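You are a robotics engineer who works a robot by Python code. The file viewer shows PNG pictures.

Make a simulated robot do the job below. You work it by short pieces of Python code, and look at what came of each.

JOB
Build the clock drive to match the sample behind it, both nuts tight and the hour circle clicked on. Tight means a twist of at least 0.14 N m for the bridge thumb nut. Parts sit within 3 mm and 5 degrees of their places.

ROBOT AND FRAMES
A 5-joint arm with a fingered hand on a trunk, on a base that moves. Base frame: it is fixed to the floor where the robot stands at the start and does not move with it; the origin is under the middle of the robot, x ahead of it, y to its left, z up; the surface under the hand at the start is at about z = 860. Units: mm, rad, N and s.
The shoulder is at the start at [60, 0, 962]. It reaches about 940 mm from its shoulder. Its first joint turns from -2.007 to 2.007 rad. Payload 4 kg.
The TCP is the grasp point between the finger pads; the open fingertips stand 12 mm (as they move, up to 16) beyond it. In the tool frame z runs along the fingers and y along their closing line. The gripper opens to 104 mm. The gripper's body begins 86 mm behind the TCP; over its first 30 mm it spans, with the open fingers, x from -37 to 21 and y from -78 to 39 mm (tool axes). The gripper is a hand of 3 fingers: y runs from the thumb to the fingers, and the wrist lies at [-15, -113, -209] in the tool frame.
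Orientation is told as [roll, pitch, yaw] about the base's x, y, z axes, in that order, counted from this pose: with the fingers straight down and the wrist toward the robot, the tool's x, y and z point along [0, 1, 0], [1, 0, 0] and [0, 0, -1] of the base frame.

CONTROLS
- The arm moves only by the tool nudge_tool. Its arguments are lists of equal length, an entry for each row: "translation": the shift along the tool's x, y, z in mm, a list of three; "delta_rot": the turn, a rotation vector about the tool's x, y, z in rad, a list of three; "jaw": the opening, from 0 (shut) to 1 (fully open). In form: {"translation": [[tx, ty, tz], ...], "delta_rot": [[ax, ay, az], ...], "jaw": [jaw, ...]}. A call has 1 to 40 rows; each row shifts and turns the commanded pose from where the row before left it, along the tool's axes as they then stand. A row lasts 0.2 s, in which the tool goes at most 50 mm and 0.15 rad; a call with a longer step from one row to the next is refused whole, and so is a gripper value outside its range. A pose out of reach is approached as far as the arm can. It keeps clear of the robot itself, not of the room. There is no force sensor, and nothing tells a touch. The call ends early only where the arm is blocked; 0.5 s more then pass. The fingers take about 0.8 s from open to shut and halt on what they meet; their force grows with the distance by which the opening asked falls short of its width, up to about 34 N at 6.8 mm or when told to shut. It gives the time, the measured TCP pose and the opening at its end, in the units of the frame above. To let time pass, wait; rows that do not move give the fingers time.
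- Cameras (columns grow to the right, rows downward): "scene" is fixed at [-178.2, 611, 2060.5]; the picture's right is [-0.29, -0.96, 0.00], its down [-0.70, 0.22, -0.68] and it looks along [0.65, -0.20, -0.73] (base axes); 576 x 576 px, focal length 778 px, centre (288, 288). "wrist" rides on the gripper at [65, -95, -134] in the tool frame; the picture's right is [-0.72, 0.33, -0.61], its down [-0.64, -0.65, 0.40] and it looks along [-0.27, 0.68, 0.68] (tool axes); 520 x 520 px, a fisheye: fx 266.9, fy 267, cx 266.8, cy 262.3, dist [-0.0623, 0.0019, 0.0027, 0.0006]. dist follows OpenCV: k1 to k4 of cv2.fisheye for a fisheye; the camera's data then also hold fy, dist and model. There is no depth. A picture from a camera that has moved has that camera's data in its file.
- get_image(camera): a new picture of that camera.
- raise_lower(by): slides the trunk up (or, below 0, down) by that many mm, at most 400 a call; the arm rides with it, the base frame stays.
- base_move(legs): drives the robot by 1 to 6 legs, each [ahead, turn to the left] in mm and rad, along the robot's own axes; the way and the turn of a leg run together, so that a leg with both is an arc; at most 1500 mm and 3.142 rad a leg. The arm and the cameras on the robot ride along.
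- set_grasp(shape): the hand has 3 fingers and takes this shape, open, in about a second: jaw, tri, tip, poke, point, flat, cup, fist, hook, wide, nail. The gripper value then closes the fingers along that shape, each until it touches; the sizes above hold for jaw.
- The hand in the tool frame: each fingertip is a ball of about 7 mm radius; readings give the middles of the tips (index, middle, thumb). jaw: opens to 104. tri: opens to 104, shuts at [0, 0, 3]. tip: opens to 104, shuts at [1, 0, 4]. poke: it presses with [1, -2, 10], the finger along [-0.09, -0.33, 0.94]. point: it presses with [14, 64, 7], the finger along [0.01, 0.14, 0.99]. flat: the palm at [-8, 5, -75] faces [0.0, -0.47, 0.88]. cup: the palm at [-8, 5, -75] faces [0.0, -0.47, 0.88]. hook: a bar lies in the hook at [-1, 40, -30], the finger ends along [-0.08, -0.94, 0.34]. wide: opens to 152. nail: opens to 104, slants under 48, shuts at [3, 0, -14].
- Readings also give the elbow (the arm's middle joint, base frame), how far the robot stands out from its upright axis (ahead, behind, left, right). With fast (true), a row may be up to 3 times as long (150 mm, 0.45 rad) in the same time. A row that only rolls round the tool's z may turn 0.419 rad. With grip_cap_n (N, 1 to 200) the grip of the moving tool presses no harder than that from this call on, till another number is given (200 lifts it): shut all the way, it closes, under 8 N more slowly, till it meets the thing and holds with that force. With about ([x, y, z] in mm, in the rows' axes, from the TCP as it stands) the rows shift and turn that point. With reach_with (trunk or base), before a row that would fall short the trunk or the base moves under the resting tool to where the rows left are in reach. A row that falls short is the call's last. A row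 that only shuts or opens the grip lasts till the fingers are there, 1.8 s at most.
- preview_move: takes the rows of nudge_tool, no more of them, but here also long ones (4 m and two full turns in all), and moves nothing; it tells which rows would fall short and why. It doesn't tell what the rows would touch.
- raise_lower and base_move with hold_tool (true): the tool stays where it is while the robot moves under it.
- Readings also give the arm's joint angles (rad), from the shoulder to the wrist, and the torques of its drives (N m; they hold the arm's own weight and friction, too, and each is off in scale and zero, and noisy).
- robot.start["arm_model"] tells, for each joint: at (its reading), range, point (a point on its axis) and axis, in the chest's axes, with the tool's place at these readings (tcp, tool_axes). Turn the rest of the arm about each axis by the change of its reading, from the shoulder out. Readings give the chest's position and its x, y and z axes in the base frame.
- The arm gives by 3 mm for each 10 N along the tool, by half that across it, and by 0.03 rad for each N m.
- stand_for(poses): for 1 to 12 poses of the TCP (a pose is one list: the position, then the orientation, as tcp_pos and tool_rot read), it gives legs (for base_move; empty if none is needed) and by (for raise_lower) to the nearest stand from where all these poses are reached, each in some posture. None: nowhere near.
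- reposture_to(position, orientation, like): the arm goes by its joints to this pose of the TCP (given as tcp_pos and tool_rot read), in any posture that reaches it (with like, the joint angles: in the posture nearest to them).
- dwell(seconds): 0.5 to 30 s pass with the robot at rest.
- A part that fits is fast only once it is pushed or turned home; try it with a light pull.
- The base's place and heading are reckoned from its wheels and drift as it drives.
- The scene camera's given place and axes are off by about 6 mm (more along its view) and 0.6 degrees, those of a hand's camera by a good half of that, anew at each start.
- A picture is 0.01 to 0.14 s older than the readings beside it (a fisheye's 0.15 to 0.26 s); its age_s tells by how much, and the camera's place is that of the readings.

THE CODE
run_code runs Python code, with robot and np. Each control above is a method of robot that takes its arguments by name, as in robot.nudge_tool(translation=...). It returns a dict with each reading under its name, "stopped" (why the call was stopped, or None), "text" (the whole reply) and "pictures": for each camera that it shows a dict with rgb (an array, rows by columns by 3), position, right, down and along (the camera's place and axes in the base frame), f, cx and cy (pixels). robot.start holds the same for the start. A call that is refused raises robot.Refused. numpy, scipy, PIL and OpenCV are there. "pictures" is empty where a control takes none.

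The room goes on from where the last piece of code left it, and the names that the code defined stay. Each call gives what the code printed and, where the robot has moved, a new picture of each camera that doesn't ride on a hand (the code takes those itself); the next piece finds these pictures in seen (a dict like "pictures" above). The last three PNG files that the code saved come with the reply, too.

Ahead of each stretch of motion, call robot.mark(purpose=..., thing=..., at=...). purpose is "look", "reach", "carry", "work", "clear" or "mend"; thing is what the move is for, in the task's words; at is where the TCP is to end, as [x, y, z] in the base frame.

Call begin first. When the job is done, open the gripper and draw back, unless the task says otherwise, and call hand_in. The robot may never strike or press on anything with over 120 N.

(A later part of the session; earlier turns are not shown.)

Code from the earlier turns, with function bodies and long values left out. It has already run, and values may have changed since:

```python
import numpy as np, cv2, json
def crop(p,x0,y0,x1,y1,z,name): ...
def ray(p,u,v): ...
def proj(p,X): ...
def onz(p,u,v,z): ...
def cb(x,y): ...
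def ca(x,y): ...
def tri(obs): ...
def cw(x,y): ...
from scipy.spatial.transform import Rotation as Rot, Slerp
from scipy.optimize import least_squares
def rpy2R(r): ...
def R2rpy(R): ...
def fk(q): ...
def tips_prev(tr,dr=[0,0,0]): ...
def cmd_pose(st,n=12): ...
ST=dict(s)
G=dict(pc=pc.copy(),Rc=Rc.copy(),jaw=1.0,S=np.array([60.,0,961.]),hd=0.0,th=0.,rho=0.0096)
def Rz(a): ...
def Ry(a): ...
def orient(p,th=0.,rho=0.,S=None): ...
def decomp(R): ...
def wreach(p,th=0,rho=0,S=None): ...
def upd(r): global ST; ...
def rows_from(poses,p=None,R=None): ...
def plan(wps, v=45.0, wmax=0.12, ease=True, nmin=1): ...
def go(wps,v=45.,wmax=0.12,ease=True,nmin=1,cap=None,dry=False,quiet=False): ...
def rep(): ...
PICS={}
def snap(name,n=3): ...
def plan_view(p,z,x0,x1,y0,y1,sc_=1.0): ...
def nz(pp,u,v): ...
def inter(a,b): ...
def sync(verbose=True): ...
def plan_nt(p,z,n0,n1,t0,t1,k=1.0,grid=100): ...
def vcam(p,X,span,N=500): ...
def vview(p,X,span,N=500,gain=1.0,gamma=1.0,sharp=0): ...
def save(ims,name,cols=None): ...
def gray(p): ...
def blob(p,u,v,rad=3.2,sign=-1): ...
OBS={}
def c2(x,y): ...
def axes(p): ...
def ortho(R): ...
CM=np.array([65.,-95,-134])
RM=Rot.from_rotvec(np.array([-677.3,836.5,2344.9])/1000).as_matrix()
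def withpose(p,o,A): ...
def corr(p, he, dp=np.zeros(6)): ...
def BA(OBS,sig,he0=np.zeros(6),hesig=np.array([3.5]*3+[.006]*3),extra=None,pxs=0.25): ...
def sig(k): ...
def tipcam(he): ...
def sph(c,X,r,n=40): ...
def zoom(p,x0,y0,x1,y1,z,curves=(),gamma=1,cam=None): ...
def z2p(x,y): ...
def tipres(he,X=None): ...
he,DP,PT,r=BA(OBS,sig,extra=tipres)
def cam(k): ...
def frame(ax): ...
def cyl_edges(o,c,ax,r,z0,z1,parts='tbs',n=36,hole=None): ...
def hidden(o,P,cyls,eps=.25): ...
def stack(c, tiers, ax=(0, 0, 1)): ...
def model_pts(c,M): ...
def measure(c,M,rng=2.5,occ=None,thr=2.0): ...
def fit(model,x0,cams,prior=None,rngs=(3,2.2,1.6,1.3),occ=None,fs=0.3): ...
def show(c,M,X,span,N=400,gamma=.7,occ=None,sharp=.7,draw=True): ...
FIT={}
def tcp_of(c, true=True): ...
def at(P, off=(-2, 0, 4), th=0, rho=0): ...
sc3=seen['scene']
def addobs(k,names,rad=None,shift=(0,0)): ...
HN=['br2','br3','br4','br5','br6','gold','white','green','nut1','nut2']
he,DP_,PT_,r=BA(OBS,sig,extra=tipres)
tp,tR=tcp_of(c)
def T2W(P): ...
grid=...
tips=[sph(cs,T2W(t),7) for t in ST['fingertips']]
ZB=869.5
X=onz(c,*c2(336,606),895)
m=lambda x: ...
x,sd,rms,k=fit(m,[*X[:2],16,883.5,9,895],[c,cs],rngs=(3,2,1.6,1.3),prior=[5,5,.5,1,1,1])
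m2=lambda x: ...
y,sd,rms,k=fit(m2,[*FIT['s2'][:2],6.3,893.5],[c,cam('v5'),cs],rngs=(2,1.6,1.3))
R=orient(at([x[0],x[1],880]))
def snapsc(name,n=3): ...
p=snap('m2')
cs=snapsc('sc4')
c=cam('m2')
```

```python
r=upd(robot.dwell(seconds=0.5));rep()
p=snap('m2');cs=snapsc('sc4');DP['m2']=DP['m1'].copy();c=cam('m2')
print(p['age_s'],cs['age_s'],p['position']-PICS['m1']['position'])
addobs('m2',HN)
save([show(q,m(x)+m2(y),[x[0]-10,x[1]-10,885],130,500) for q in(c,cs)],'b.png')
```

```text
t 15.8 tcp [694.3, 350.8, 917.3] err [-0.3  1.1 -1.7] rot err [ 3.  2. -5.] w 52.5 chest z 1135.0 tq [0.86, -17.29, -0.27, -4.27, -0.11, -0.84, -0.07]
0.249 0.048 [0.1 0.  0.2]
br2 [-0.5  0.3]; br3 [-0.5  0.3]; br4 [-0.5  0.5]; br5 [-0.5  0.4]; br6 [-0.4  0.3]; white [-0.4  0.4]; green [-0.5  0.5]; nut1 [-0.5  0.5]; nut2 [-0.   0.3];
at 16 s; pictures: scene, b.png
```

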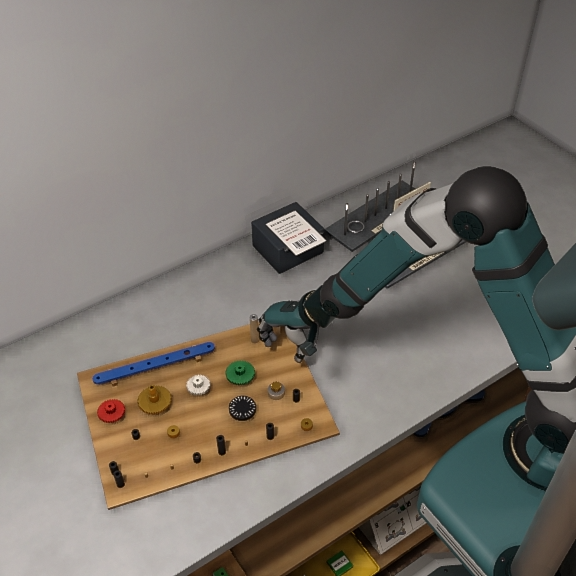

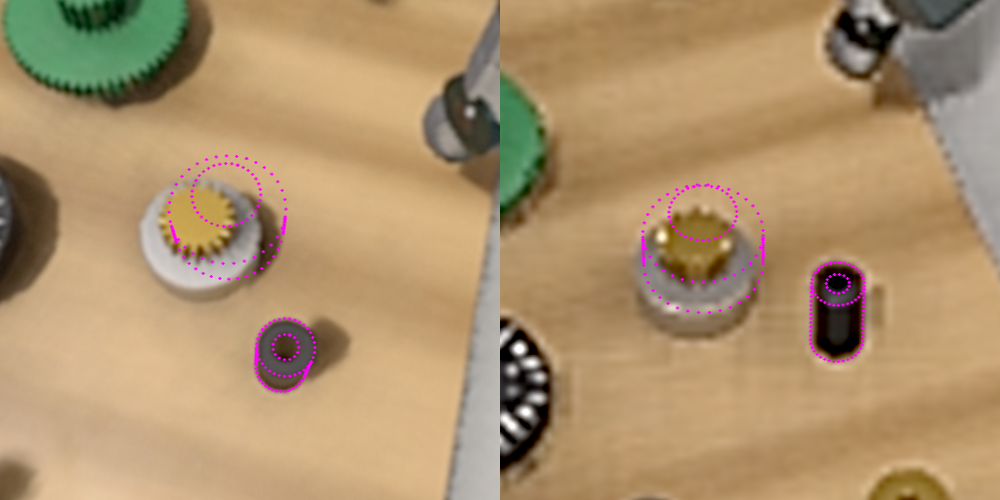

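```python
for k in [k for k in OBS if k[0]=='m1']: del OBS[k]
he,DP_,PT_,r=BA(OBS,sig,extra=tipres);DP.update(DP_);PT.update(PT_);DP['sc4']=DP['sc']
print('he',he[:3],he[3:]*1000,DP['m2'])
c=cam('m2');cs=cam('sc4')
x,sd,rms,k=fit(m,[635.5,381.5,16,883.5,9,894],[c,cs],rngs=(3,2,1.6,1.3),prior=[5,5,.5,1,1,1]);MOT=x;print(x,sd,rms)
def go(wps,v=45.,wmax=0.12,ease=True,nmin=1,cap=None,dry=False,quiet=False,hold=1):
    X,poses,T,D=plan(wps,v,wmax,ease,nmin)
    J=np.clip(X[:,5],0,1).tolist()
    for i in range(hold):
        T.append([0.,0,0]);D.append([0.,0,0]);J.append(J[-1]);poses.append(poses[-1]);X=np.vstack([X,X[-1]])
    if dry:
        r=robot.preview_move(translation=T[:40],delta_rot=D[:40],jaw=J[:40]);print(len(T),'rows;',r['text'].split('\n')[0]);return 'every row is in reach' in r
    for i in range(0,len(T),40):
        kw=dict(grip_cap_n=cap) if cap else {}
        r=upd(robot.nudge_tool(translation=T[i:i+40],delta_rot=D[i:i+40],jaw=J[i:i+40],**kw))
        j=min(i+40,len(T))-1
        G.update(pc=poses[j][0].copy(),Rc=poses[j][1].copy(),th=X[j,3],rho=X[j,4],jaw=J[j])
        if r.get('stopped') or 'out of reach' in r['text']: print(r['text']);sync();break
    if not quiet: rep()
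    return r
def locate(k,names=None,prior=(1.5,1.5,1.0,.002,.002,.002),verbose=True):
    # pose correction of one picture from known hole marks
    DP[k]=np.zeros(6)
    for kk in [kk for kk in OBS if kk[0]==k]: del OBS[kk]
    addobs(k,names or HN)
    ns=[n for kk,n in OBS if kk==k];pr=np.array(prior)
    r=least_squares(lambda d:np.r_[d,((proj(corr(PICS[k],he,d*pr),np.array([PT[n] for n in ns]))-np.array([OBS[k,n] for n in ns]))/.25).ravel()],np.zeros(6),loss='soft_l1')
    DP[k]=r.x*pr
    if verbose: print('\n',k,'dp',DP[k][:3],DP[k][3:]*1000,'rms',np.sqrt(np.mean(r.fun[6:]**2))*.25,'true-cmd',tcp_of(cam(k))[0]-PICS[k]['pc'])
tgt=at([x[0],x[1],906])
robot.mark(purpose='reach',thing='motor',at=at([x[0],x[1],891]).tolist())
r=go([[*(G['pc']*.5+tgt*.5+[0,0,3]),0,0,.38],[*tgt,0,0,0.28]],v=25)
p=snap('m3');locate('m3');c=cam('m3')
x,sd,rms,k=fit(m,MOT,[c,cam('m2')],rngs=(2,1.6,1.3),prior=[5,5,.5,1,1,1]);print(x,sd,rms)
tp,tR=tcp_of(c);print('motor top in tool',tR.T@(np.r_[x[:2],x[5]]-tp),ST['fingertips'])
save([show(c,m(x)+m2(y)+[sph(c,T2W(t),7) for t in ST['fingertips']],[x[0],x[1],895],110,800)],'b.png')
```

```text
rms px 0.1591240204126989
he [-1.47 -0.57  0.57] [-4.67 -2.63 -8.98] [-0.45  0.18 -0.2   0.    0.   -0.  ]
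[635.09 381.7   15.55 883.88   8.76 893.59] [0.13 0.09 0.07 0.41 0.11 0.4 ] 0.37789995366688633
t 17.3 tcp [633.1, 385.6, 909.2] err [-0.6  2.4 -0.8] rot err [ 1. -2.  3.] w 27.6 chest z 1135.0 tq [0.41, -16.51, -0.12, -4.03, -0.12, -0.77, -0.01]
br2 [ 0.  -1.4]; br3 [-0.1 -1.4]; br4 [-0.2 -1.6]; br5 [-0.6 -2. ]; br6 [-0.5 -2.1]; nut1 [-0.1 -1.5]; 
 m3 dp [ 0.1  -2.34  0.02] [-0.93  1.41 -0.18] rms 0.14482069509231996 true-cmd [-0.57 -0.54 -1.46]
[634.92 381.53  15.46 884.63   8.62 894.28] [0.14 0.09 0.07 0.38 0.12 0.32] 0.49094204039345873
motor top in tool [-1.97  0.5  14.28] [[5.9, 18.2, 3.2], [-10.8, 20.5, 2.7], [0.1, -17.1, 2.5]]
at 17 s; pictures: scene, b.png
```

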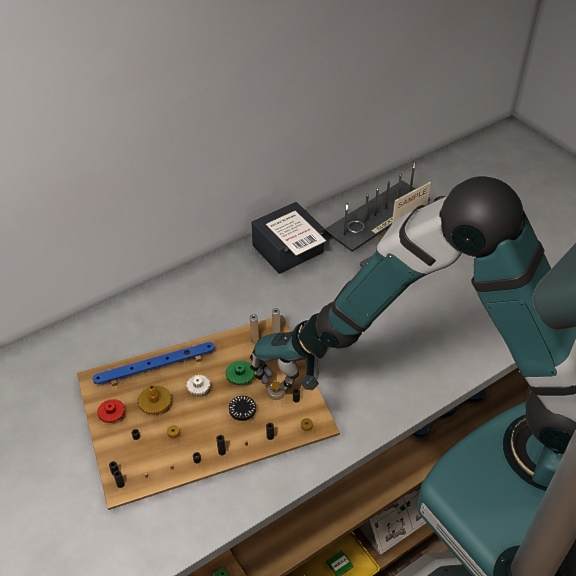

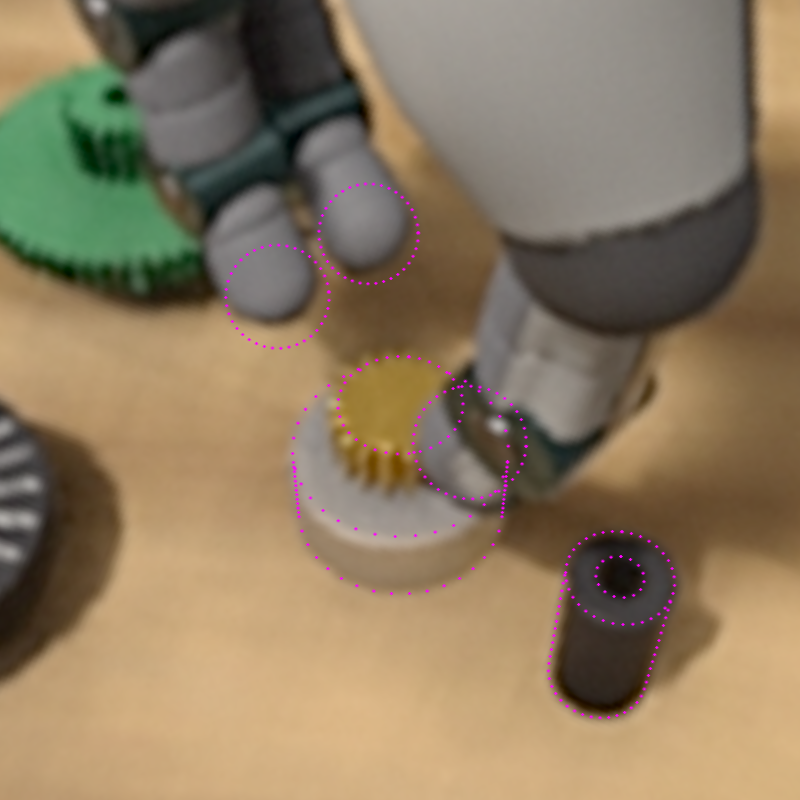

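```python
def grip(j,cap=None,n=1):
    kw=dict(grip_cap_n=cap) if cap else {}
    r=upd(robot.nudge_tool(translation=[[0.,0,0]]*n,delta_rot=[[0.,0,0]]*n,jaw=[float(j)]*n,**kw));G['jaw']=float(j)
    print('grip t',r['time_s'],'w',r['gripper_width'],r['fingertips']);return r
def rel(d,**k):
    return go([[*(G['pc']+d),G['th'],G['rho'],k.pop('jaw',G['jaw'])]],**k)
rel([0,0,-14.3],v=8,hold=0)
grip(0,cap=15)
p=snap('m4');locate('m4');c=cam('m4');tp,tR=tcp_of(c)
save([show(c,m(x)+m2(y)+[sph(c,T2W(t),7) for t in ST['fingertips']],[x[0],x[1],890],90,800)],'b.png')
```

```text
t 18.4 tcp [633.8, 382.9, 895.2] err [ 0.1 -0.3 -0.5] rot err [ 1. -2.  3.] w 28.2 chest z 1135.0 tq [1.22, -17.32, -0.27, -3.43, -0.08, -0.93, -0.07]
grip t 19.5 w 9.8 [[5.7, 9.4, 4.3], [-10.7, 8.5, 4.1], [-0.5, -17.5, 3.0]]
br2 [-0.9 -0.9]; br3 [-1.1 -0.7]; br4 [-1.2 -1. ]; br5 [-1.2 -1.1]; br6 [-1.3 -1.2]; white [-1.4 -1. ]; nut1 [-1.1 -0.4]; 
 m4 dp [ 0.58 -1.32  0.69] [-0.14  0.61 -1.58] rms 0.08785502675194827 true-cmd [-0.13 -1.56 -0.15]
at 19 s; pictures: scene, b.png
```

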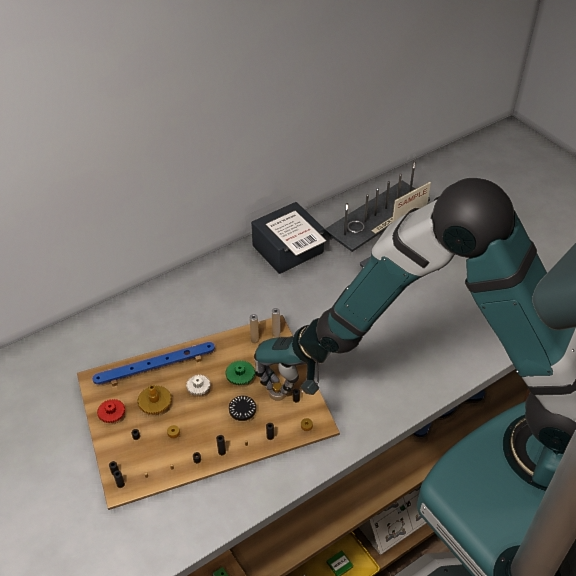

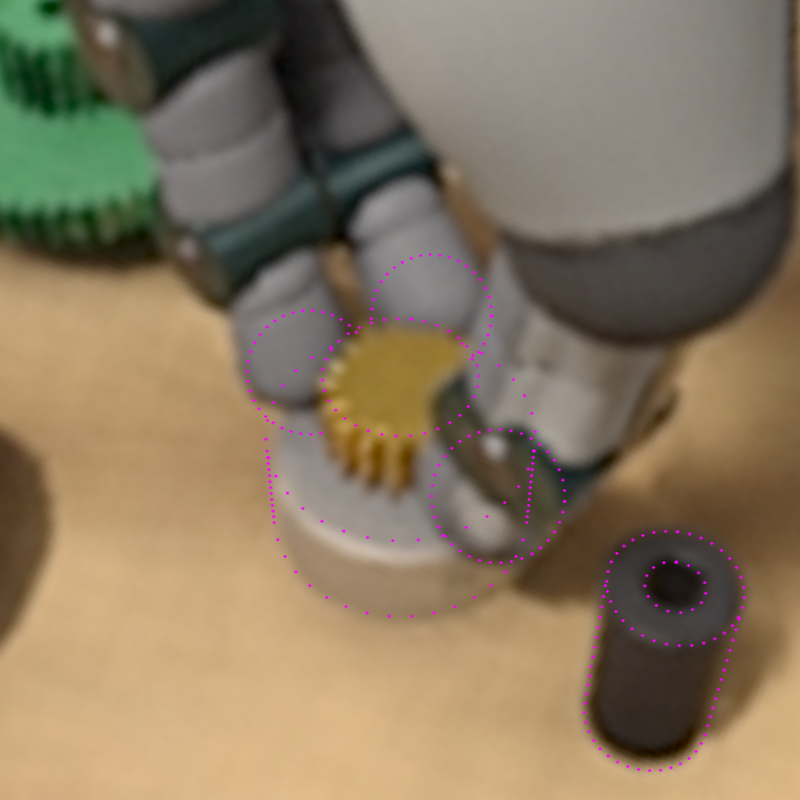

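```python
B=np.array([PT['br%d'%i] for i in range(1,7)]);print(np.linalg.norm(B-B[0],axis=1))
SP=np.array([0,64,97,133,172,216.])
cs=cam('sc');c3=cam('v3');c5=cam('v5');c2_=cam('v2')
P0t=tri([(cs,*ca(162,322)),(c3,*c2(651,747)),(c5,*c2(804,746))]);P5t=tri([(cs,*ca(567,74)),(c3,*c2(733,825)),(c5,*c2(863,831))]);print(P0t,P5t)
print(onz(cs,*ca(151,506),866),onz(cs,*ca(216,462),870),onz(c3,*c2(615,769),870),onz(c5,*c2(742,778),870))
print('sign',tri([(cs,*ca(663,191)),(c3,*c2(727,873)),(c5,*c2(874,888))]),tri([(cs,*ca(452,299)),(c3,*c2(683,837)),(c5,*c2(851,847))]))
def plate(x,tiers=True):
    u=np.array([np.cos(x[2]),np.sin(x[2]),0]);o=np.array([x[0],x[1],0]);M=[]
    for i,sp in enumerate(SP):
        M+=stack(o+u*sp,[(2.5,x[3],x[4] if i in(0,5) else x[5],'s')])
    return M
x0=[*P0t[0][:2],np.arctan2(*(P5t[0]-P0t[0])[[1,0]]),866,953,941]
print(x0)
save([show(q,plate(x0),[1050,10,900],300,600) for q in(cs,c3,c5,c2_)],'b.png',2)
```

```text
[  0.    63.83  96.62 132.54 171.5  215.23]
(array([998.37, 118.69, 963.73]), [2.17, 2.44, 0.54]) (array([1087.11,  -74.37,  959.96]), [6.36, 9.22, 3.01])
[1008.79  113.22  866.  ] [1020.6    83.34  870.  ] [1020.6    83.65  870.  ] [1023.28   82.27  870.  ]
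sign (array([ 963.39,  -52.63, 1012.21]), [1.19, 2.66, 1.89]) (array([ 929.47,   40.76, 1012.39]), [1.83, 2.29, 0.49])
[np.float64(998.3695871850184), np.float64(118.69436142208772), np.float64(-1.1399623935933418), 866, 953, 941]
at 19 s; pictures: b.png
```

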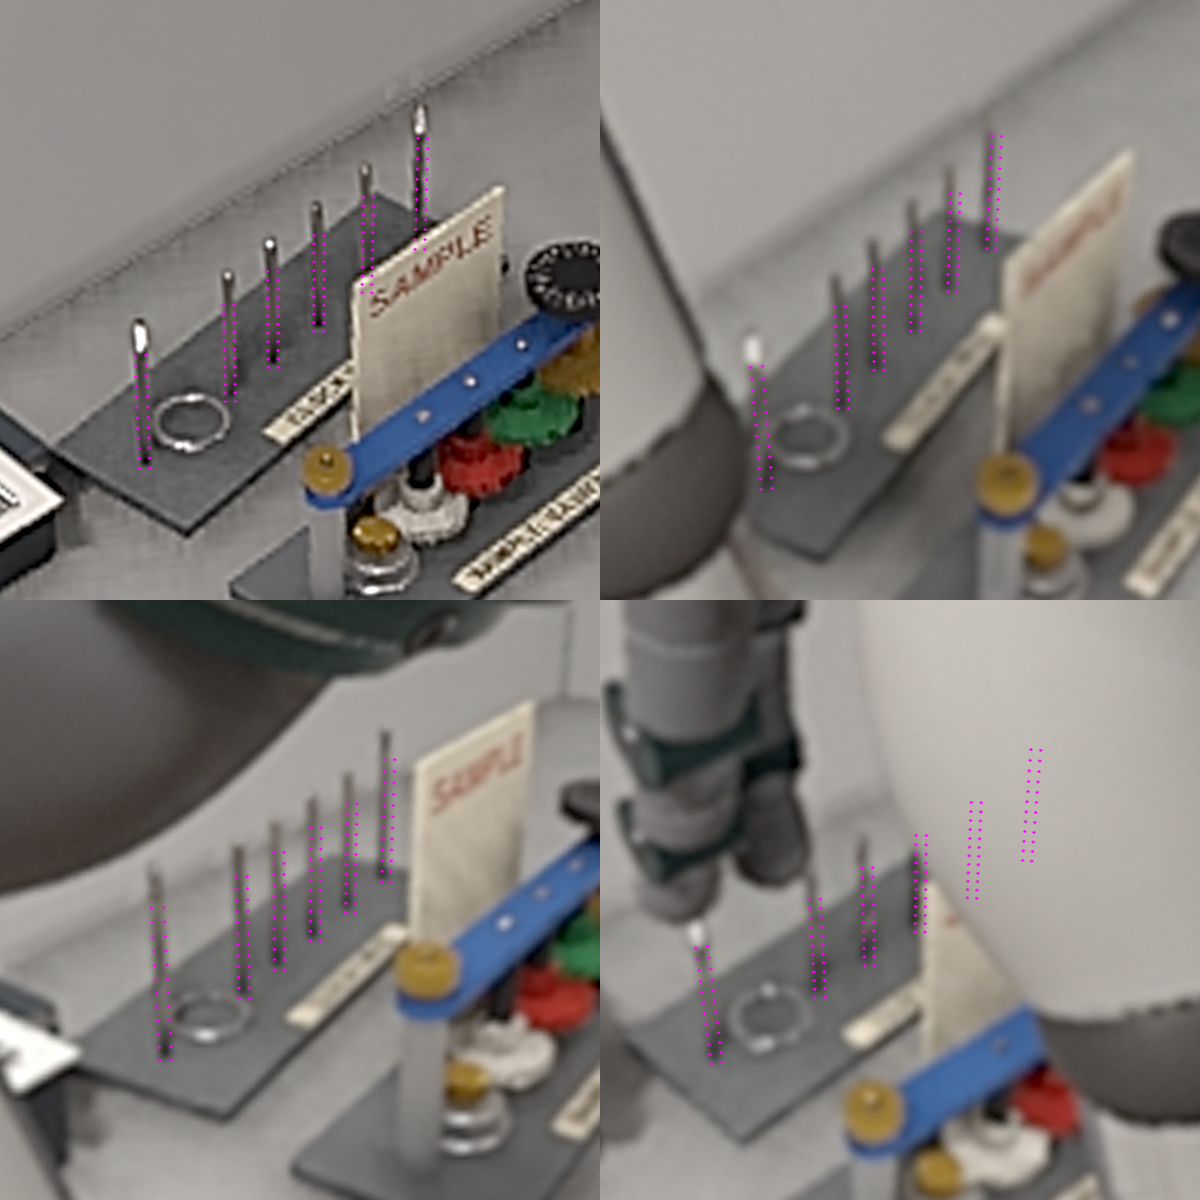

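```python
robot.mark(purpose='carry',thing='motor',at=[1016,88,898])
p0=G['pc']
wps=[[p0[0],p0[1],p0[2]+30,0,0,0],[p0[0]+40,p0[1]-45,985,0,0,0],[860,180,1010,0,0,0]]
assert go(wps,dry=True)
go(wps)
p=snap('m5');DP['m5']=np.zeros(6);crop(p,0,0,520,520,2,'a.png');print(ST['fingertips'])
```

```text
11 rows; every row is in reach
t 22.0 tcp [860.5, 179.6, 1009.1] err [ 0.5 -0.4 -0.9] rot err [-2. -1.  2.] w 6.2 chest z 1135.0 tq [1.21, -19.32, -0.3, -5.95, -0.11, -0.97, -0.07]
[[6.9, 9.9, 5.2], [-10.1, 7.4, 3.4], [-1.0, -14.0, 2.9]]
at 22 s; pictures: scene, a.png
```

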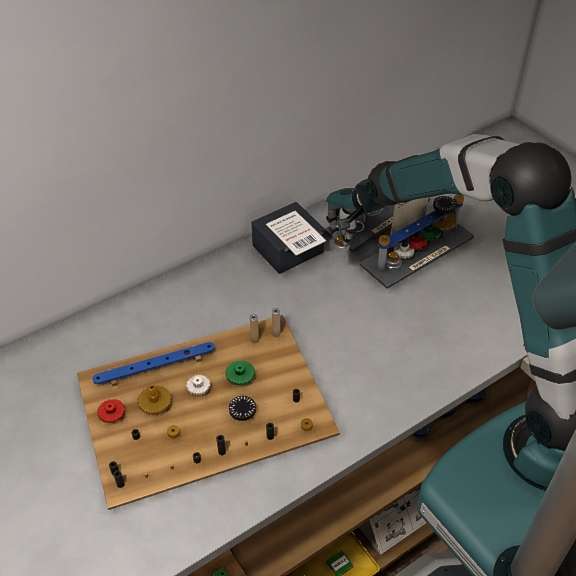

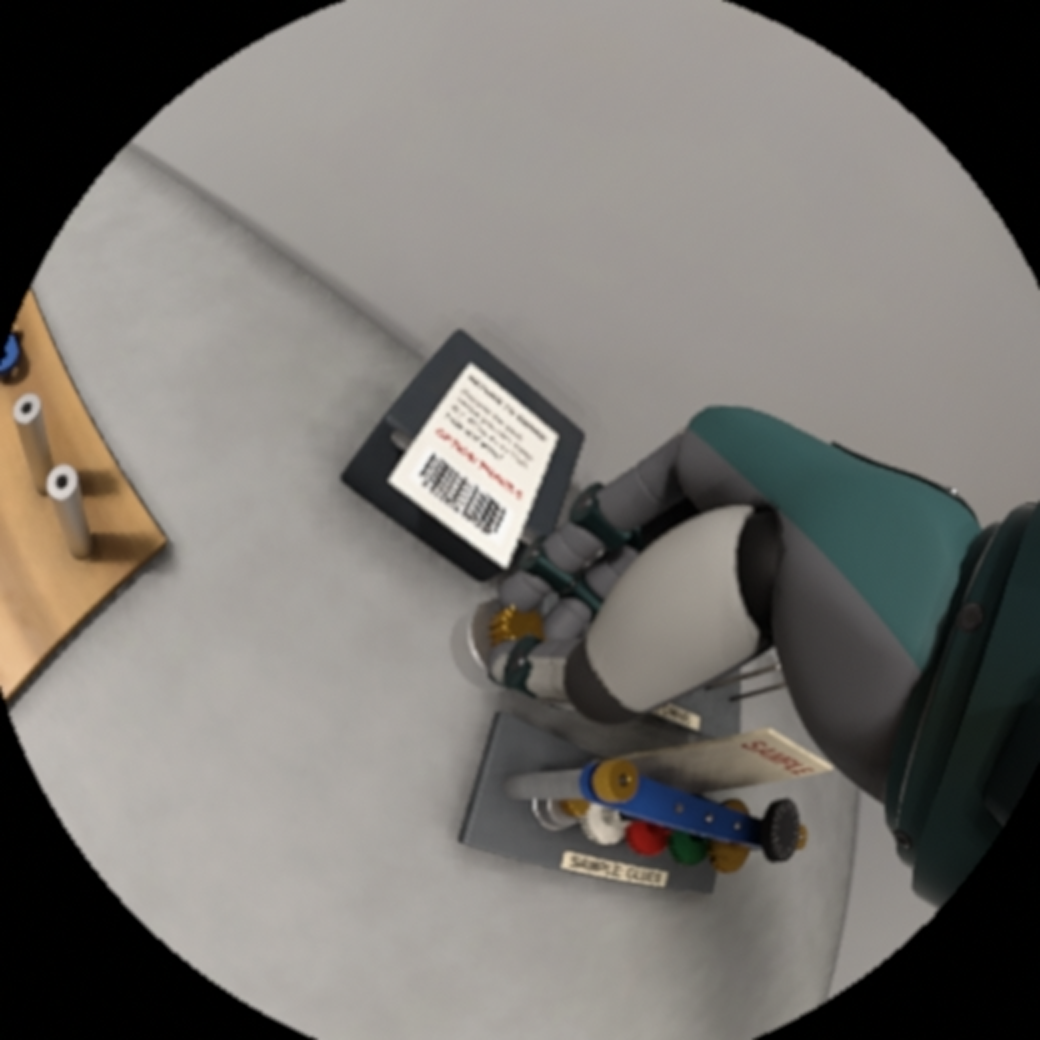

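```python
def toolcam(k):
    p=PICS[k];A=RM@Rot.from_rotvec(he[3:]).as_matrix()
    F=np.diag([1.,-1,-1])  # 'hand' frame: x as tool x, y toward the thumb, z up
    return withpose(p,F@(CM+RM@he[:3]),F@A)
FH=np.diag([1.,-1,-1])
def tipsH(k): return [FH@np.array(t) for t in PICS[k]['st']['fingertips']]
cs=snapsc('sc5')
h4=toolcam('m4');h5=toolcam('m5')
mm=lambda x:stack(x[:3],[(15.7,0,13.3),(8.8,13.3,24.3,'t')],ax=(x[3],x[4],1))
xm=[-2,2,-25,0,0]
save([show(h,mm(xm)+[sph(h,t,6.5) for t in tipsH(k)],[0,0,-10],70,600) for h,k in((h4,'m4'),(h5,'m5'))]+[show(h5,[],[0,0,-10],70,600,draw=False),show(cs,[],[860,180,1000],90,600,draw=False)],'a.png',2)
```

```text
at 22 s; pictures: a.png
```

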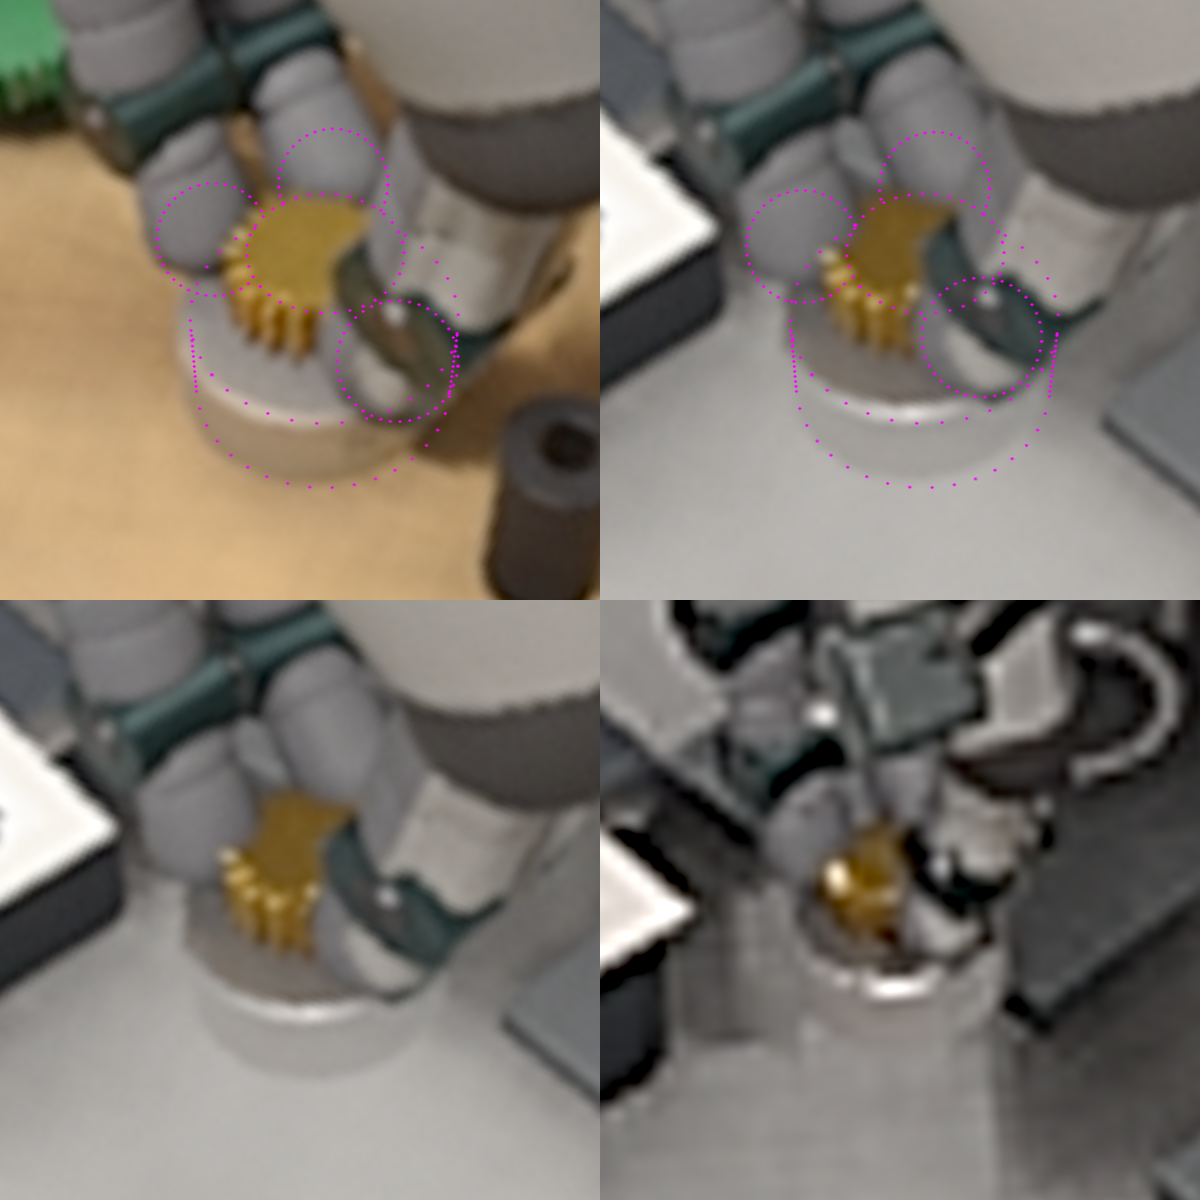

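```python
def hand_spheres(k):
    i,m_,t=[np.array(x) for x in PICS[k]['st']['fingertips']]
    S=[]
    for f in (i,m_):
        S+=[(f,7.),(f+[0,5,-4],7.5),(f+[0,11,-9],8.5),(f+[0,17,-18],9.5),(f+[0,22,-30],9.5)]
    S+=[(t,7.3),(t+[0,-1,-6],8.5),(t+[0,-3,-13],8.5),(t+[0,-5,-21],8.5),(t+[0,-7,-30],9)]
    S+=[(np.array([-1,-27+(t[1]+15)*.25,-50.]),17.),(np.array([-1,-23,-66.]),22.),(np.array([-1,-20,-85.]),24.),(np.array([0,10,-95.]),30.)]
    return S
def mkocc(k,frame_='hand',grow=0.5):
    S=hand_spheres(k)
    def occ(c,P,uv):
        if frame_=='hand': C=[(FH@s_,r) for s_,r in S]
        else:
            tp,tR=tcp_of(c);C=[(tp+tR@s_,r) for s_,r in S]
        o=c['position'];d=P-o;L=np.linalg.norm(d,axis=1);d=d/L[:,None];h=np.zeros(len(P),bool)
        for s_,r in C:
            t=d@(s_-o);q=np.linalg.norm(o+d*t[:,None]-s_,axis=1)
            h|=(q<r+grow)&(t<L+3)
        return h
    return occ
o5=mkocc('m5')
xm,sd,rms,k=fit(mm,[-1,1,-24.5,0,0],[h5],prior=[3,3,.5,.1,.1],occ=o5,rngs=(2.5,2,1.5,1.3));print(xm,sd,rms,k)
xm4,sd,rms,k=fit(mm,[-1,1,-25,0,0],[h4],prior=[3,3,.5,.1,.1],occ=mkocc('m4'),rngs=(2.5,2,1.5,1.3));print(xm4,sd,rms,k)
save([show(h5,mm(xm),[0,0,-10],70,600,occ=o5),show(h5,[sph(h5,FH@s_,r) for s_,r in hand_spheres('m5')],[0,0,15],140,600)],'a.png')
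```

```text
[ -1.52   1.65 -24.55  -0.02  -0.09] [0.31 0.57 0.79 0.01 0.02] 0.47792599086561094 53
[ -1.44   0.17 -25.58   0.06   0.03] [0.29 0.5  0.84 0.01 0.02] 0.3634079890761271 58
at 22 s; pictures: a.png
```

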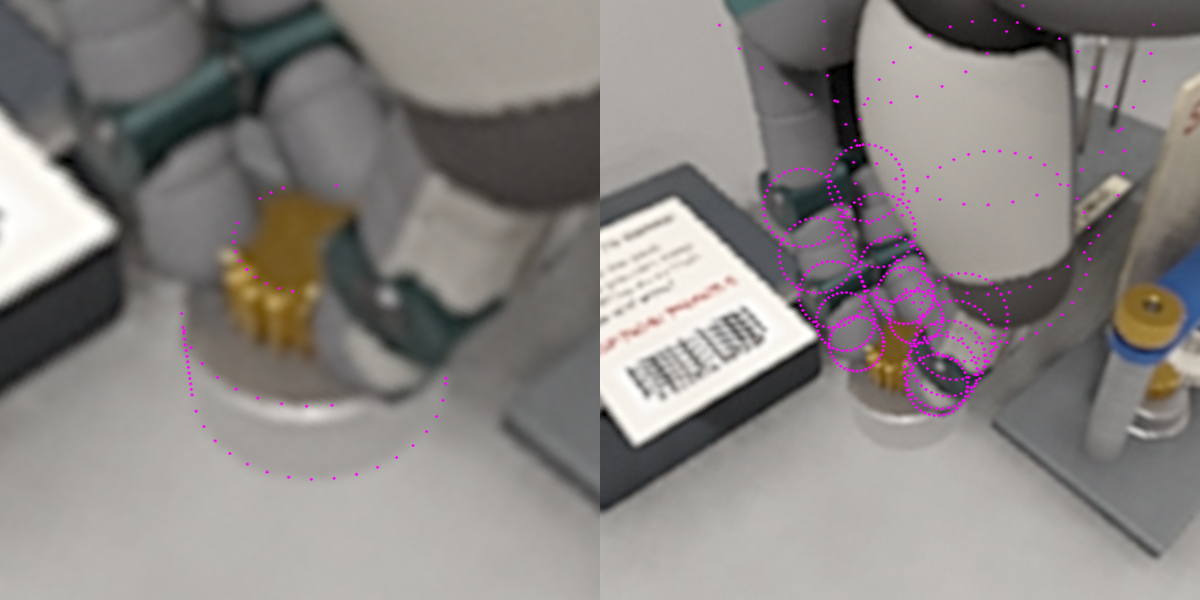

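```python
OFF=FH@np.array([-1.5,1.3,-24.8])
tgt=at([1015,86,976],OFF)
wps=[[*tgt,0,0,0]]
assert go(wps,dry=True)
go(wps)
p=snap('m6');DP['m6']=np.zeros(6);crop(p,0,0,520,520,2,'a.png');print(ST['fingertips'],tcp_of(p,False)[0]-G['pc'])
x0=[998.4,118.7,-1.14,873,964,952]
save([show(cam('m6'),plate(x0),[1020,70,900],220,1000)],'b.png')
```

```text
7 rows; every row is in reach
t 23.9 tcp [1013.1, 87.0, 1000.5] err [-3.1 -0.5 -0.3] rot err [-1. -4.  2.] w 6.7 chest z 1135.0 tq [0.86, -25.07, -0.34, -6.75, -0.11, -0.98, -0.05]
[[6.4, 9.8, 4.9], [-10.7, 6.1, 2.6], [1.2, -13.8, 3.7]] [-2.98 -0.13 -0.43]
at 24 s; pictures: scene, a.png, b.png
```

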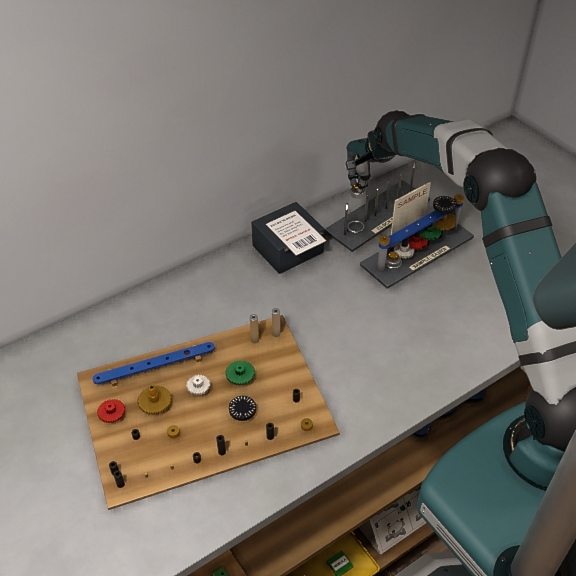

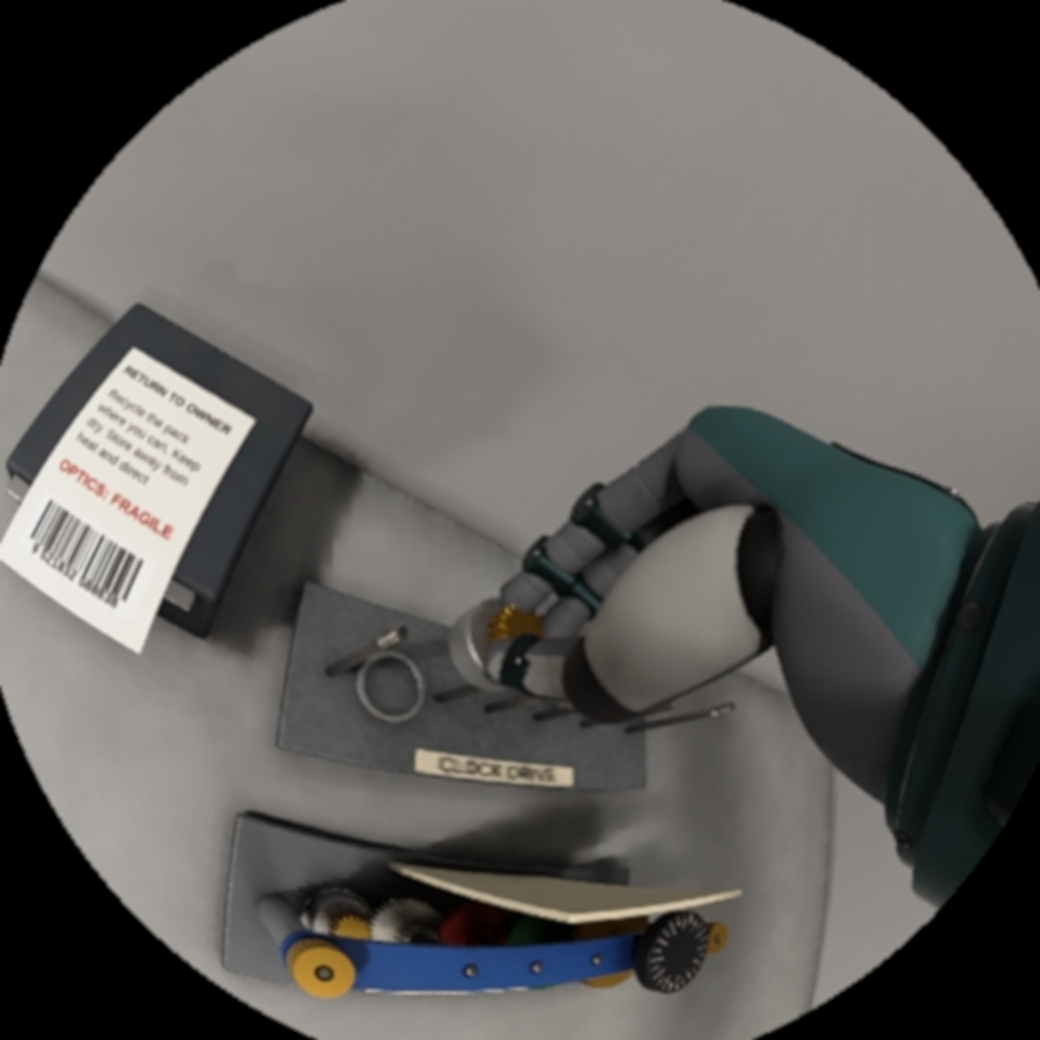

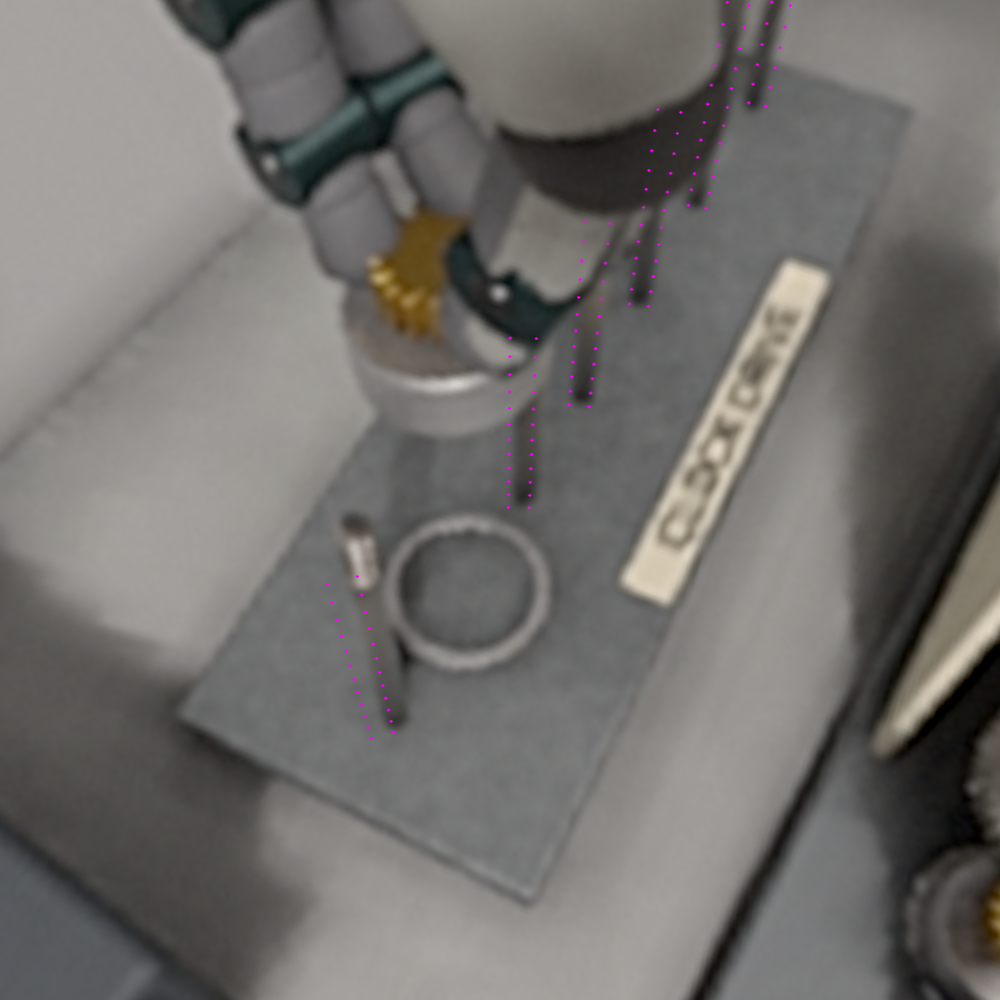

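```python
c6=cam('m6');c5m=cam('m5')
f6=dict(cFL=(307,583),cNL=(277,744),lab1=(416,749),lab2=(414,771),P0b=(331,671),P1b=(440,699),P2b=(489,708),P3b=(537,716),ring=(390,686),P0t=(403,633),P5t=(735,707),snut=(323,973),sh1=(471,971),sh2=(537,968),sh3=(597,960))
fsc=dict(cFL=(28,473),cNL=(195,600),lab1=(307,486),lab2=(331,503),P0b=(151,505),P1b=(274,428),P2b=(333,390),P3b=(398,349),ring=(216,460),P0t=(162,322),P5t=(567,73),snut=(386,528),sh1=(521,485),sh2=(589,445),sh3=(663,404))
for n in f6:
    ob=[(c6,*c2(*f6[n])),(cam('sc'),*ca(*fsc[n]))]
    print(n,tri(ob))
save([show(c6,[],[1005,100,915],110,600,draw=False),show(c6,[],[1080,-65,930],110,600,draw=False),show(c5m,[],[880,50,915],130,600,draw=False),show(c5m,[],[925,-60,915],170,600,draw=False)],'a.png',2)
```

```text
cFL (array([1034.97,  151.47,  868.93]), [1.64, 1.64])
cNL (array([953.91, 114.71, 868.69]), [1.0, 1.0])
lab1 (array([997.12,  53.63, 871.72]), [2.2, 2.2])
lab2 (array([985.53,  48.64, 872.15]), [2.13, 2.13])
P0b (array([1004.21,  113.54,  870.6 ]), [1.48, 1.48])
P1b (array([1030.42,   55.05,  871.93]), [1.46, 1.46])
P2b (array([1044.57,   25.79,  871.98]), [1.55, 1.55])
P3b (array([1059.79,   -6.52,  872.11]), [1.48, 1.48])
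ring (array([1017.35,   83.54,  874.13]), [1.19, 1.19])
P0t (array([1004.04,  113.71,  960.53]), [2.22, 2.22])
P5t (array([1085.51,  -73.76,  971.12]), [1.16, 1.16])
snut (array([876.2 ,  79.32, 966.7 ]), [1.7, 1.7])
sh1 (array([897.52,  19.19, 952.42]), [1.95, 1.95])
sh2 (array([908.28, -10.46, 954.09]), [1.73, 1.73])
sh3 (array([920.48, -43.67, 954.23]), [1.47, 1.47])
at 24 s; pictures: a.png
```

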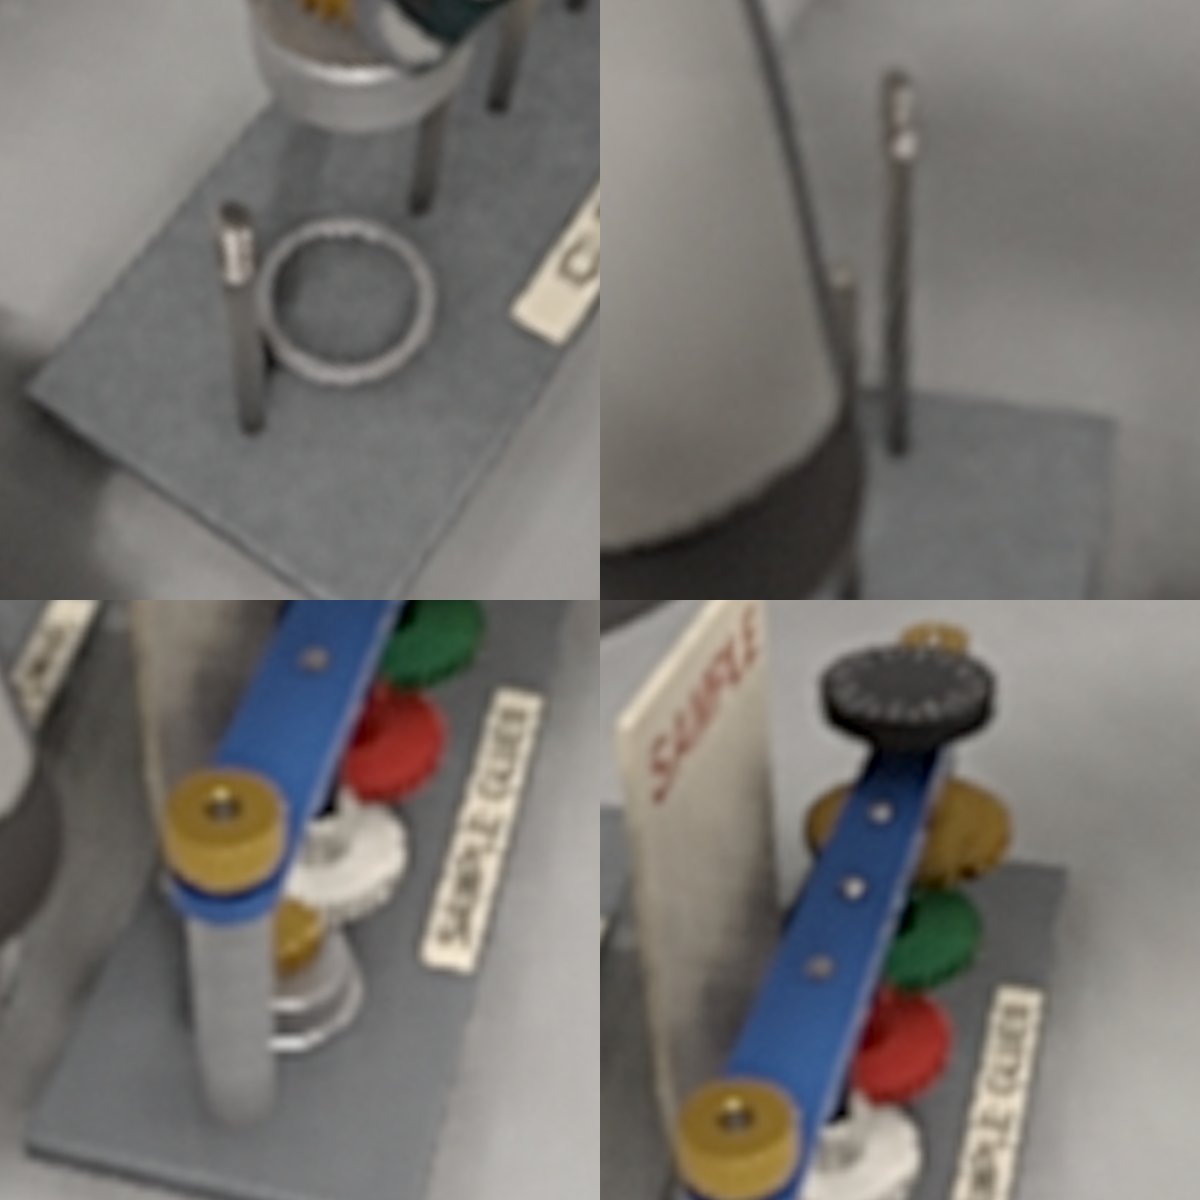

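```python
def blend(k,wc=0.55):
    p=PICS[k]
    if 'raw' in p or 'pc' not in p: return
    p['raw']=(np.array(p['position']),axes(p))
    o=p['pc']+p['Rc']@CM;A=p['Rc']@RM;A0=ortho(axes(p))
    A=Rot.from_rotvec(wc*Rot.from_matrix(A@A0.T).as_rotvec()).as_matrix()@A0
    p.update(position=(1-wc)*p['raw'][0]+wc*o,right=A[:,0],down=A[:,1],along=A[:,2])
for k in ('v1','v4','m2','m3','m4','m5','m6'): blend(k)
_snap=snap
def snap(name,n=3):
    p=_snap(name,n);blend(name);DP[name]=np.zeros(6);return p
def line(a,b,n): return np.linspace(np.array(a,float),np.array(b,float),n)
PLN='x y ang z l r nr fr l0 l1 l2 l3 rc ri ro rh rs rp s1 s2 s3 s4 s5'.split()
PL=np.array([1004,113.7,-1.145,871,-21,237,-46,46,52,152,-43,-30,33,16.3,19.5,3,2.5,2,64,97,133,172,216.])
PLS=np.array([5,5,.03,3,5,5,4,4,5,5,3,3,2,1,1,1.5,.3,.3,.7,.7,.7,.7,.7])
def pframe(x): 
    u=np.array([np.cos(x[2]),np.sin(x[2]),0]);return np.array([x[0],x[1],x[3]]),u,np.array([-u[1],u[0],0])
def post(i,x=None):
    x=PL if x is None else x;o,u,v=pframe(x);return o+u*([0,*x[18:23]][i])
def circ(c,r,n=40,t0=0,t1=2*np.pi):
    t=np.linspace(t0,t1,n);return np.array(c)+r*np.c_[np.cos(t),np.sin(t),0*t]
ACT=dict(ring=True,zmin=[3]*6,zmax=[78,76,76,76,76,78],outline=True)
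def plate(x):
    o,u,v=pframe(x);P=lambda a,b,z=0:o+a*u+b*v+[0,0,z];M=[]
    l,r,nr,fr=x[4:8];l0,l1,l2,l3=x[8:12]
    if ACT['outline']: M+=[line(P(l+4,fr),P(r-4,fr),40),line(P(r,nr+4),P(r,fr-4),16)]
    M+=[line(P(l0+2,l2),P(l1-2,l2),24),line(P(l0+2,l3),P(l1-2,l3),24),line(P(l0,l2+2),P(l0,l3-2),6),line(P(l1,l2+2),P(l1,l3-2),6)]
    if ACT['ring']: M+=[circ(P(x[12],0,x[15]),x[13]),circ(P(x[12],0,x[15]),x[14])]
    for i in range(6):
        if ACT['zmax'][i]>ACT['zmin'][i]:
            zm=(ACT['zmin'][i]+ACT['zmax'][i])/2
            M+=stack(post(i,x),[(x[16] if i in(0,5) else x[17],ACT['zmin'][i],zm,'s'),(x[16] if i in(0,5) else x[17],zm,ACT['zmax'][i],'s')])
    return M
HELD={}
def occW(k):
    base=mkocc(k,'world',1.5) if 'st' in PICS[k] else None
    def occ(c,P,uv):
        h=base(c,P,uv) if base else np.zeros(len(P),bool)
        o=c['position']
        if k in HELD:
            tp,tR=tcp_of(c);h|=hidden(o,P,[(tp+tR@FH@m_[0],tR@FH@np.array(m_[1],float),m_[2]+1.5,m_[3]-1,m_[4]+1) for m_ in HELD[k]])
        # sample's sign
        a,b=np.array([929.,43]),np.array([964.,-54]);n=np.array([(b-a)[1],-(b-a)[0]]);d=P-o
        t=((a-o[:2])@n)/(d[:,:2]@n);Q=o+d*t[:,None];s_=(Q[:,:2]-a)@(b-a)/((b-a)@(b-a))
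        h|=(t>0)&(t<1)&(s_>-.05)&(s_<1.05)&(Q[:,2]<1016)
        if c.get('model'): h|=(uv[:,0]>375)&(uv[:,1]>195)&(uv[:,1]<330+(uv[:,0]-375)*1.1)
        return h
    return occ
HELD['m5']=HELD['m6']=mm(xm)
def sig(k):
    if k.startswith('sc'): return [8,8,8,.012,.012,.012]
    if k in('v1','v2','v0'): return [4,4,.7,.0015,.0015,.012]
    return [.9,.9,.9,.0018,.0018,.0018]
HES=np.array([3.5]*3+[.006]*3);PL0=PL.copy()
def joint(pviews,rngs=(3,2,1.5),acts={}):
    global he,PL
    views=sorted({k for k,n in OBS}|set(pviews));names=sorted({n for k,n in OBS if sum(m==n for _,m in OBS)>=2})
    idx={k:([names.index(n) for kk,n in OBS if kk==k and n in names],np.array([OBS[kk,n] for kk,n in OBS if kk==k and n in names])) for k in views}
    SG=np.array([sig(k) for k in views]);nv=len(views);npl=len(PL)
    def un(x): return x[:6]*HES,x[6:6+npl]*PLS+PL0,x[6+npl:6+npl+6*nv].reshape(-1,6)*SG,x[6+npl+6*nv:].reshape(-1,3)
    x=np.r_[he/HES,(PL-PL0)/PLS,(np.array([DP.get(k,np.zeros(6)) for k in views])/SG).ravel(),np.array([PT[n] for n in names]).ravel()]
    A0=dict(ACT)
    def pl_for(k,pl): ACT.update(A0);ACT.update(acts.get(k,{}));M=plate(pl);ACT.update(A0);return M
    for rg in rngs:
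        h,pl,dp,X=un(x);ms={k:measure(corr(PICS[k],h,dp[views.index(k)]),pl_for(k,pl),rg,occW(k)) for k in pviews}
        def rview(k,h,pl,d,X):
            q=corr(PICS[k],h,d);out=[]
            if len(idx[k][0]): out.append(((proj(q,X[idx[k][0]])-idx[k][1])/.25).ravel())
            if k in ms:
                e,N,w,v=ms[k];out.append(((proj(q,np.vstack(model_pts(q,pl_for(k,pl))))-e)*N).sum(1)*w/.6)
            return np.concatenate(out)
        def res(x):
            h,pl,dp,X=un(x)
            return np.concatenate([x[:6+npl+6*nv],tipres(h)]+[rview(k,h,pl,dp[i],X) for i,k in enumerate(views)])
        from scipy.sparse import lil_matrix
        f0=res(x);S=lil_matrix((len(f0),len(x)),dtype=int);n0=6+npl+6*nv
        for i in range(n0): S[i,i]=1
        S[n0:n0+12,:6]=1;a=n0+12
        for i,k in enumerate(views):
            L=len(rview(k,h,pl,dp[i],X));S[a:a+L,:6]=1;S[a:a+L,6+npl+6*i:12+npl+6*i]=1
            for j,ii in enumerate(idx[k][0]): S[a+2*j:a+2*j+2,n0+3*ii:n0+3*ii+3]=1
            if k in ms: S[a+2*len(idx[k][0]):a+L,6:6+npl]=1
            a+=L
        from scipy.optimize._numdiff import approx_derivative,group_columns
        S=S.tocsr();gr=group_columns(S)
        for it in range(5):
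            f=res(x);J=approx_derivative(res,x,method='2-point',abs_step=1e-4,sparsity=(S,gr)).toarray()
            w=1/(1+(f/(1.0*max(1,rg/1.5)))**2);w[:n0]=1
            H=J.T@(J*w[:,None]);x=x-np.linalg.solve(H,J.T@(w*f))
    he,PL,dp,X=un(x);DP.update(zip(views,dp));PT.update(zip(names,X))
    sd=np.sqrt(np.diag(np.linalg.inv(H)))
    print('he',he[:3],he[3:]*1000,'sd',sd[:6]*HES*[1,1,1,1e3,1e3,1e3])
    print({n:round(float(v),3 if n=='ang' else 2) for n,v in zip(PLN,PL)})
    for k in views: print(k,DP[k][:3],DP[k][3:]*1000,('true-cmd',(tcp_of(cam(k))[0]-PICS[k]['pc']).round(2)) if 'pc' in PICS[k] else '')
# initial plate pose from m6 alone
xq,sd,rms,k=fit(lambda q:plate(np.r_[q[:3],PL[3],q[3:11],PL[12:]]),np.r_[PL[:3],PL[4:12]],[cam('m6')],prior=[5,5,.05]+[5]*8,occ=occW('m6'),rngs=(4,3,2,1.5));print(xq,rms)
PL[:3]=xq[:3];PL[4:12]=xq[3:]
save([show(cam('m6'),plate(PL),[1035,40,900],300,1000,occ=occW('m6'))],'b.png')
```

```text
[1005.29  112.04   -1.14  -20.91  237.81  -46.     44.64   52.33  148.04  -43.85  -30.51] 0.44826429682372537
at 24 s; pictures: b.png
```

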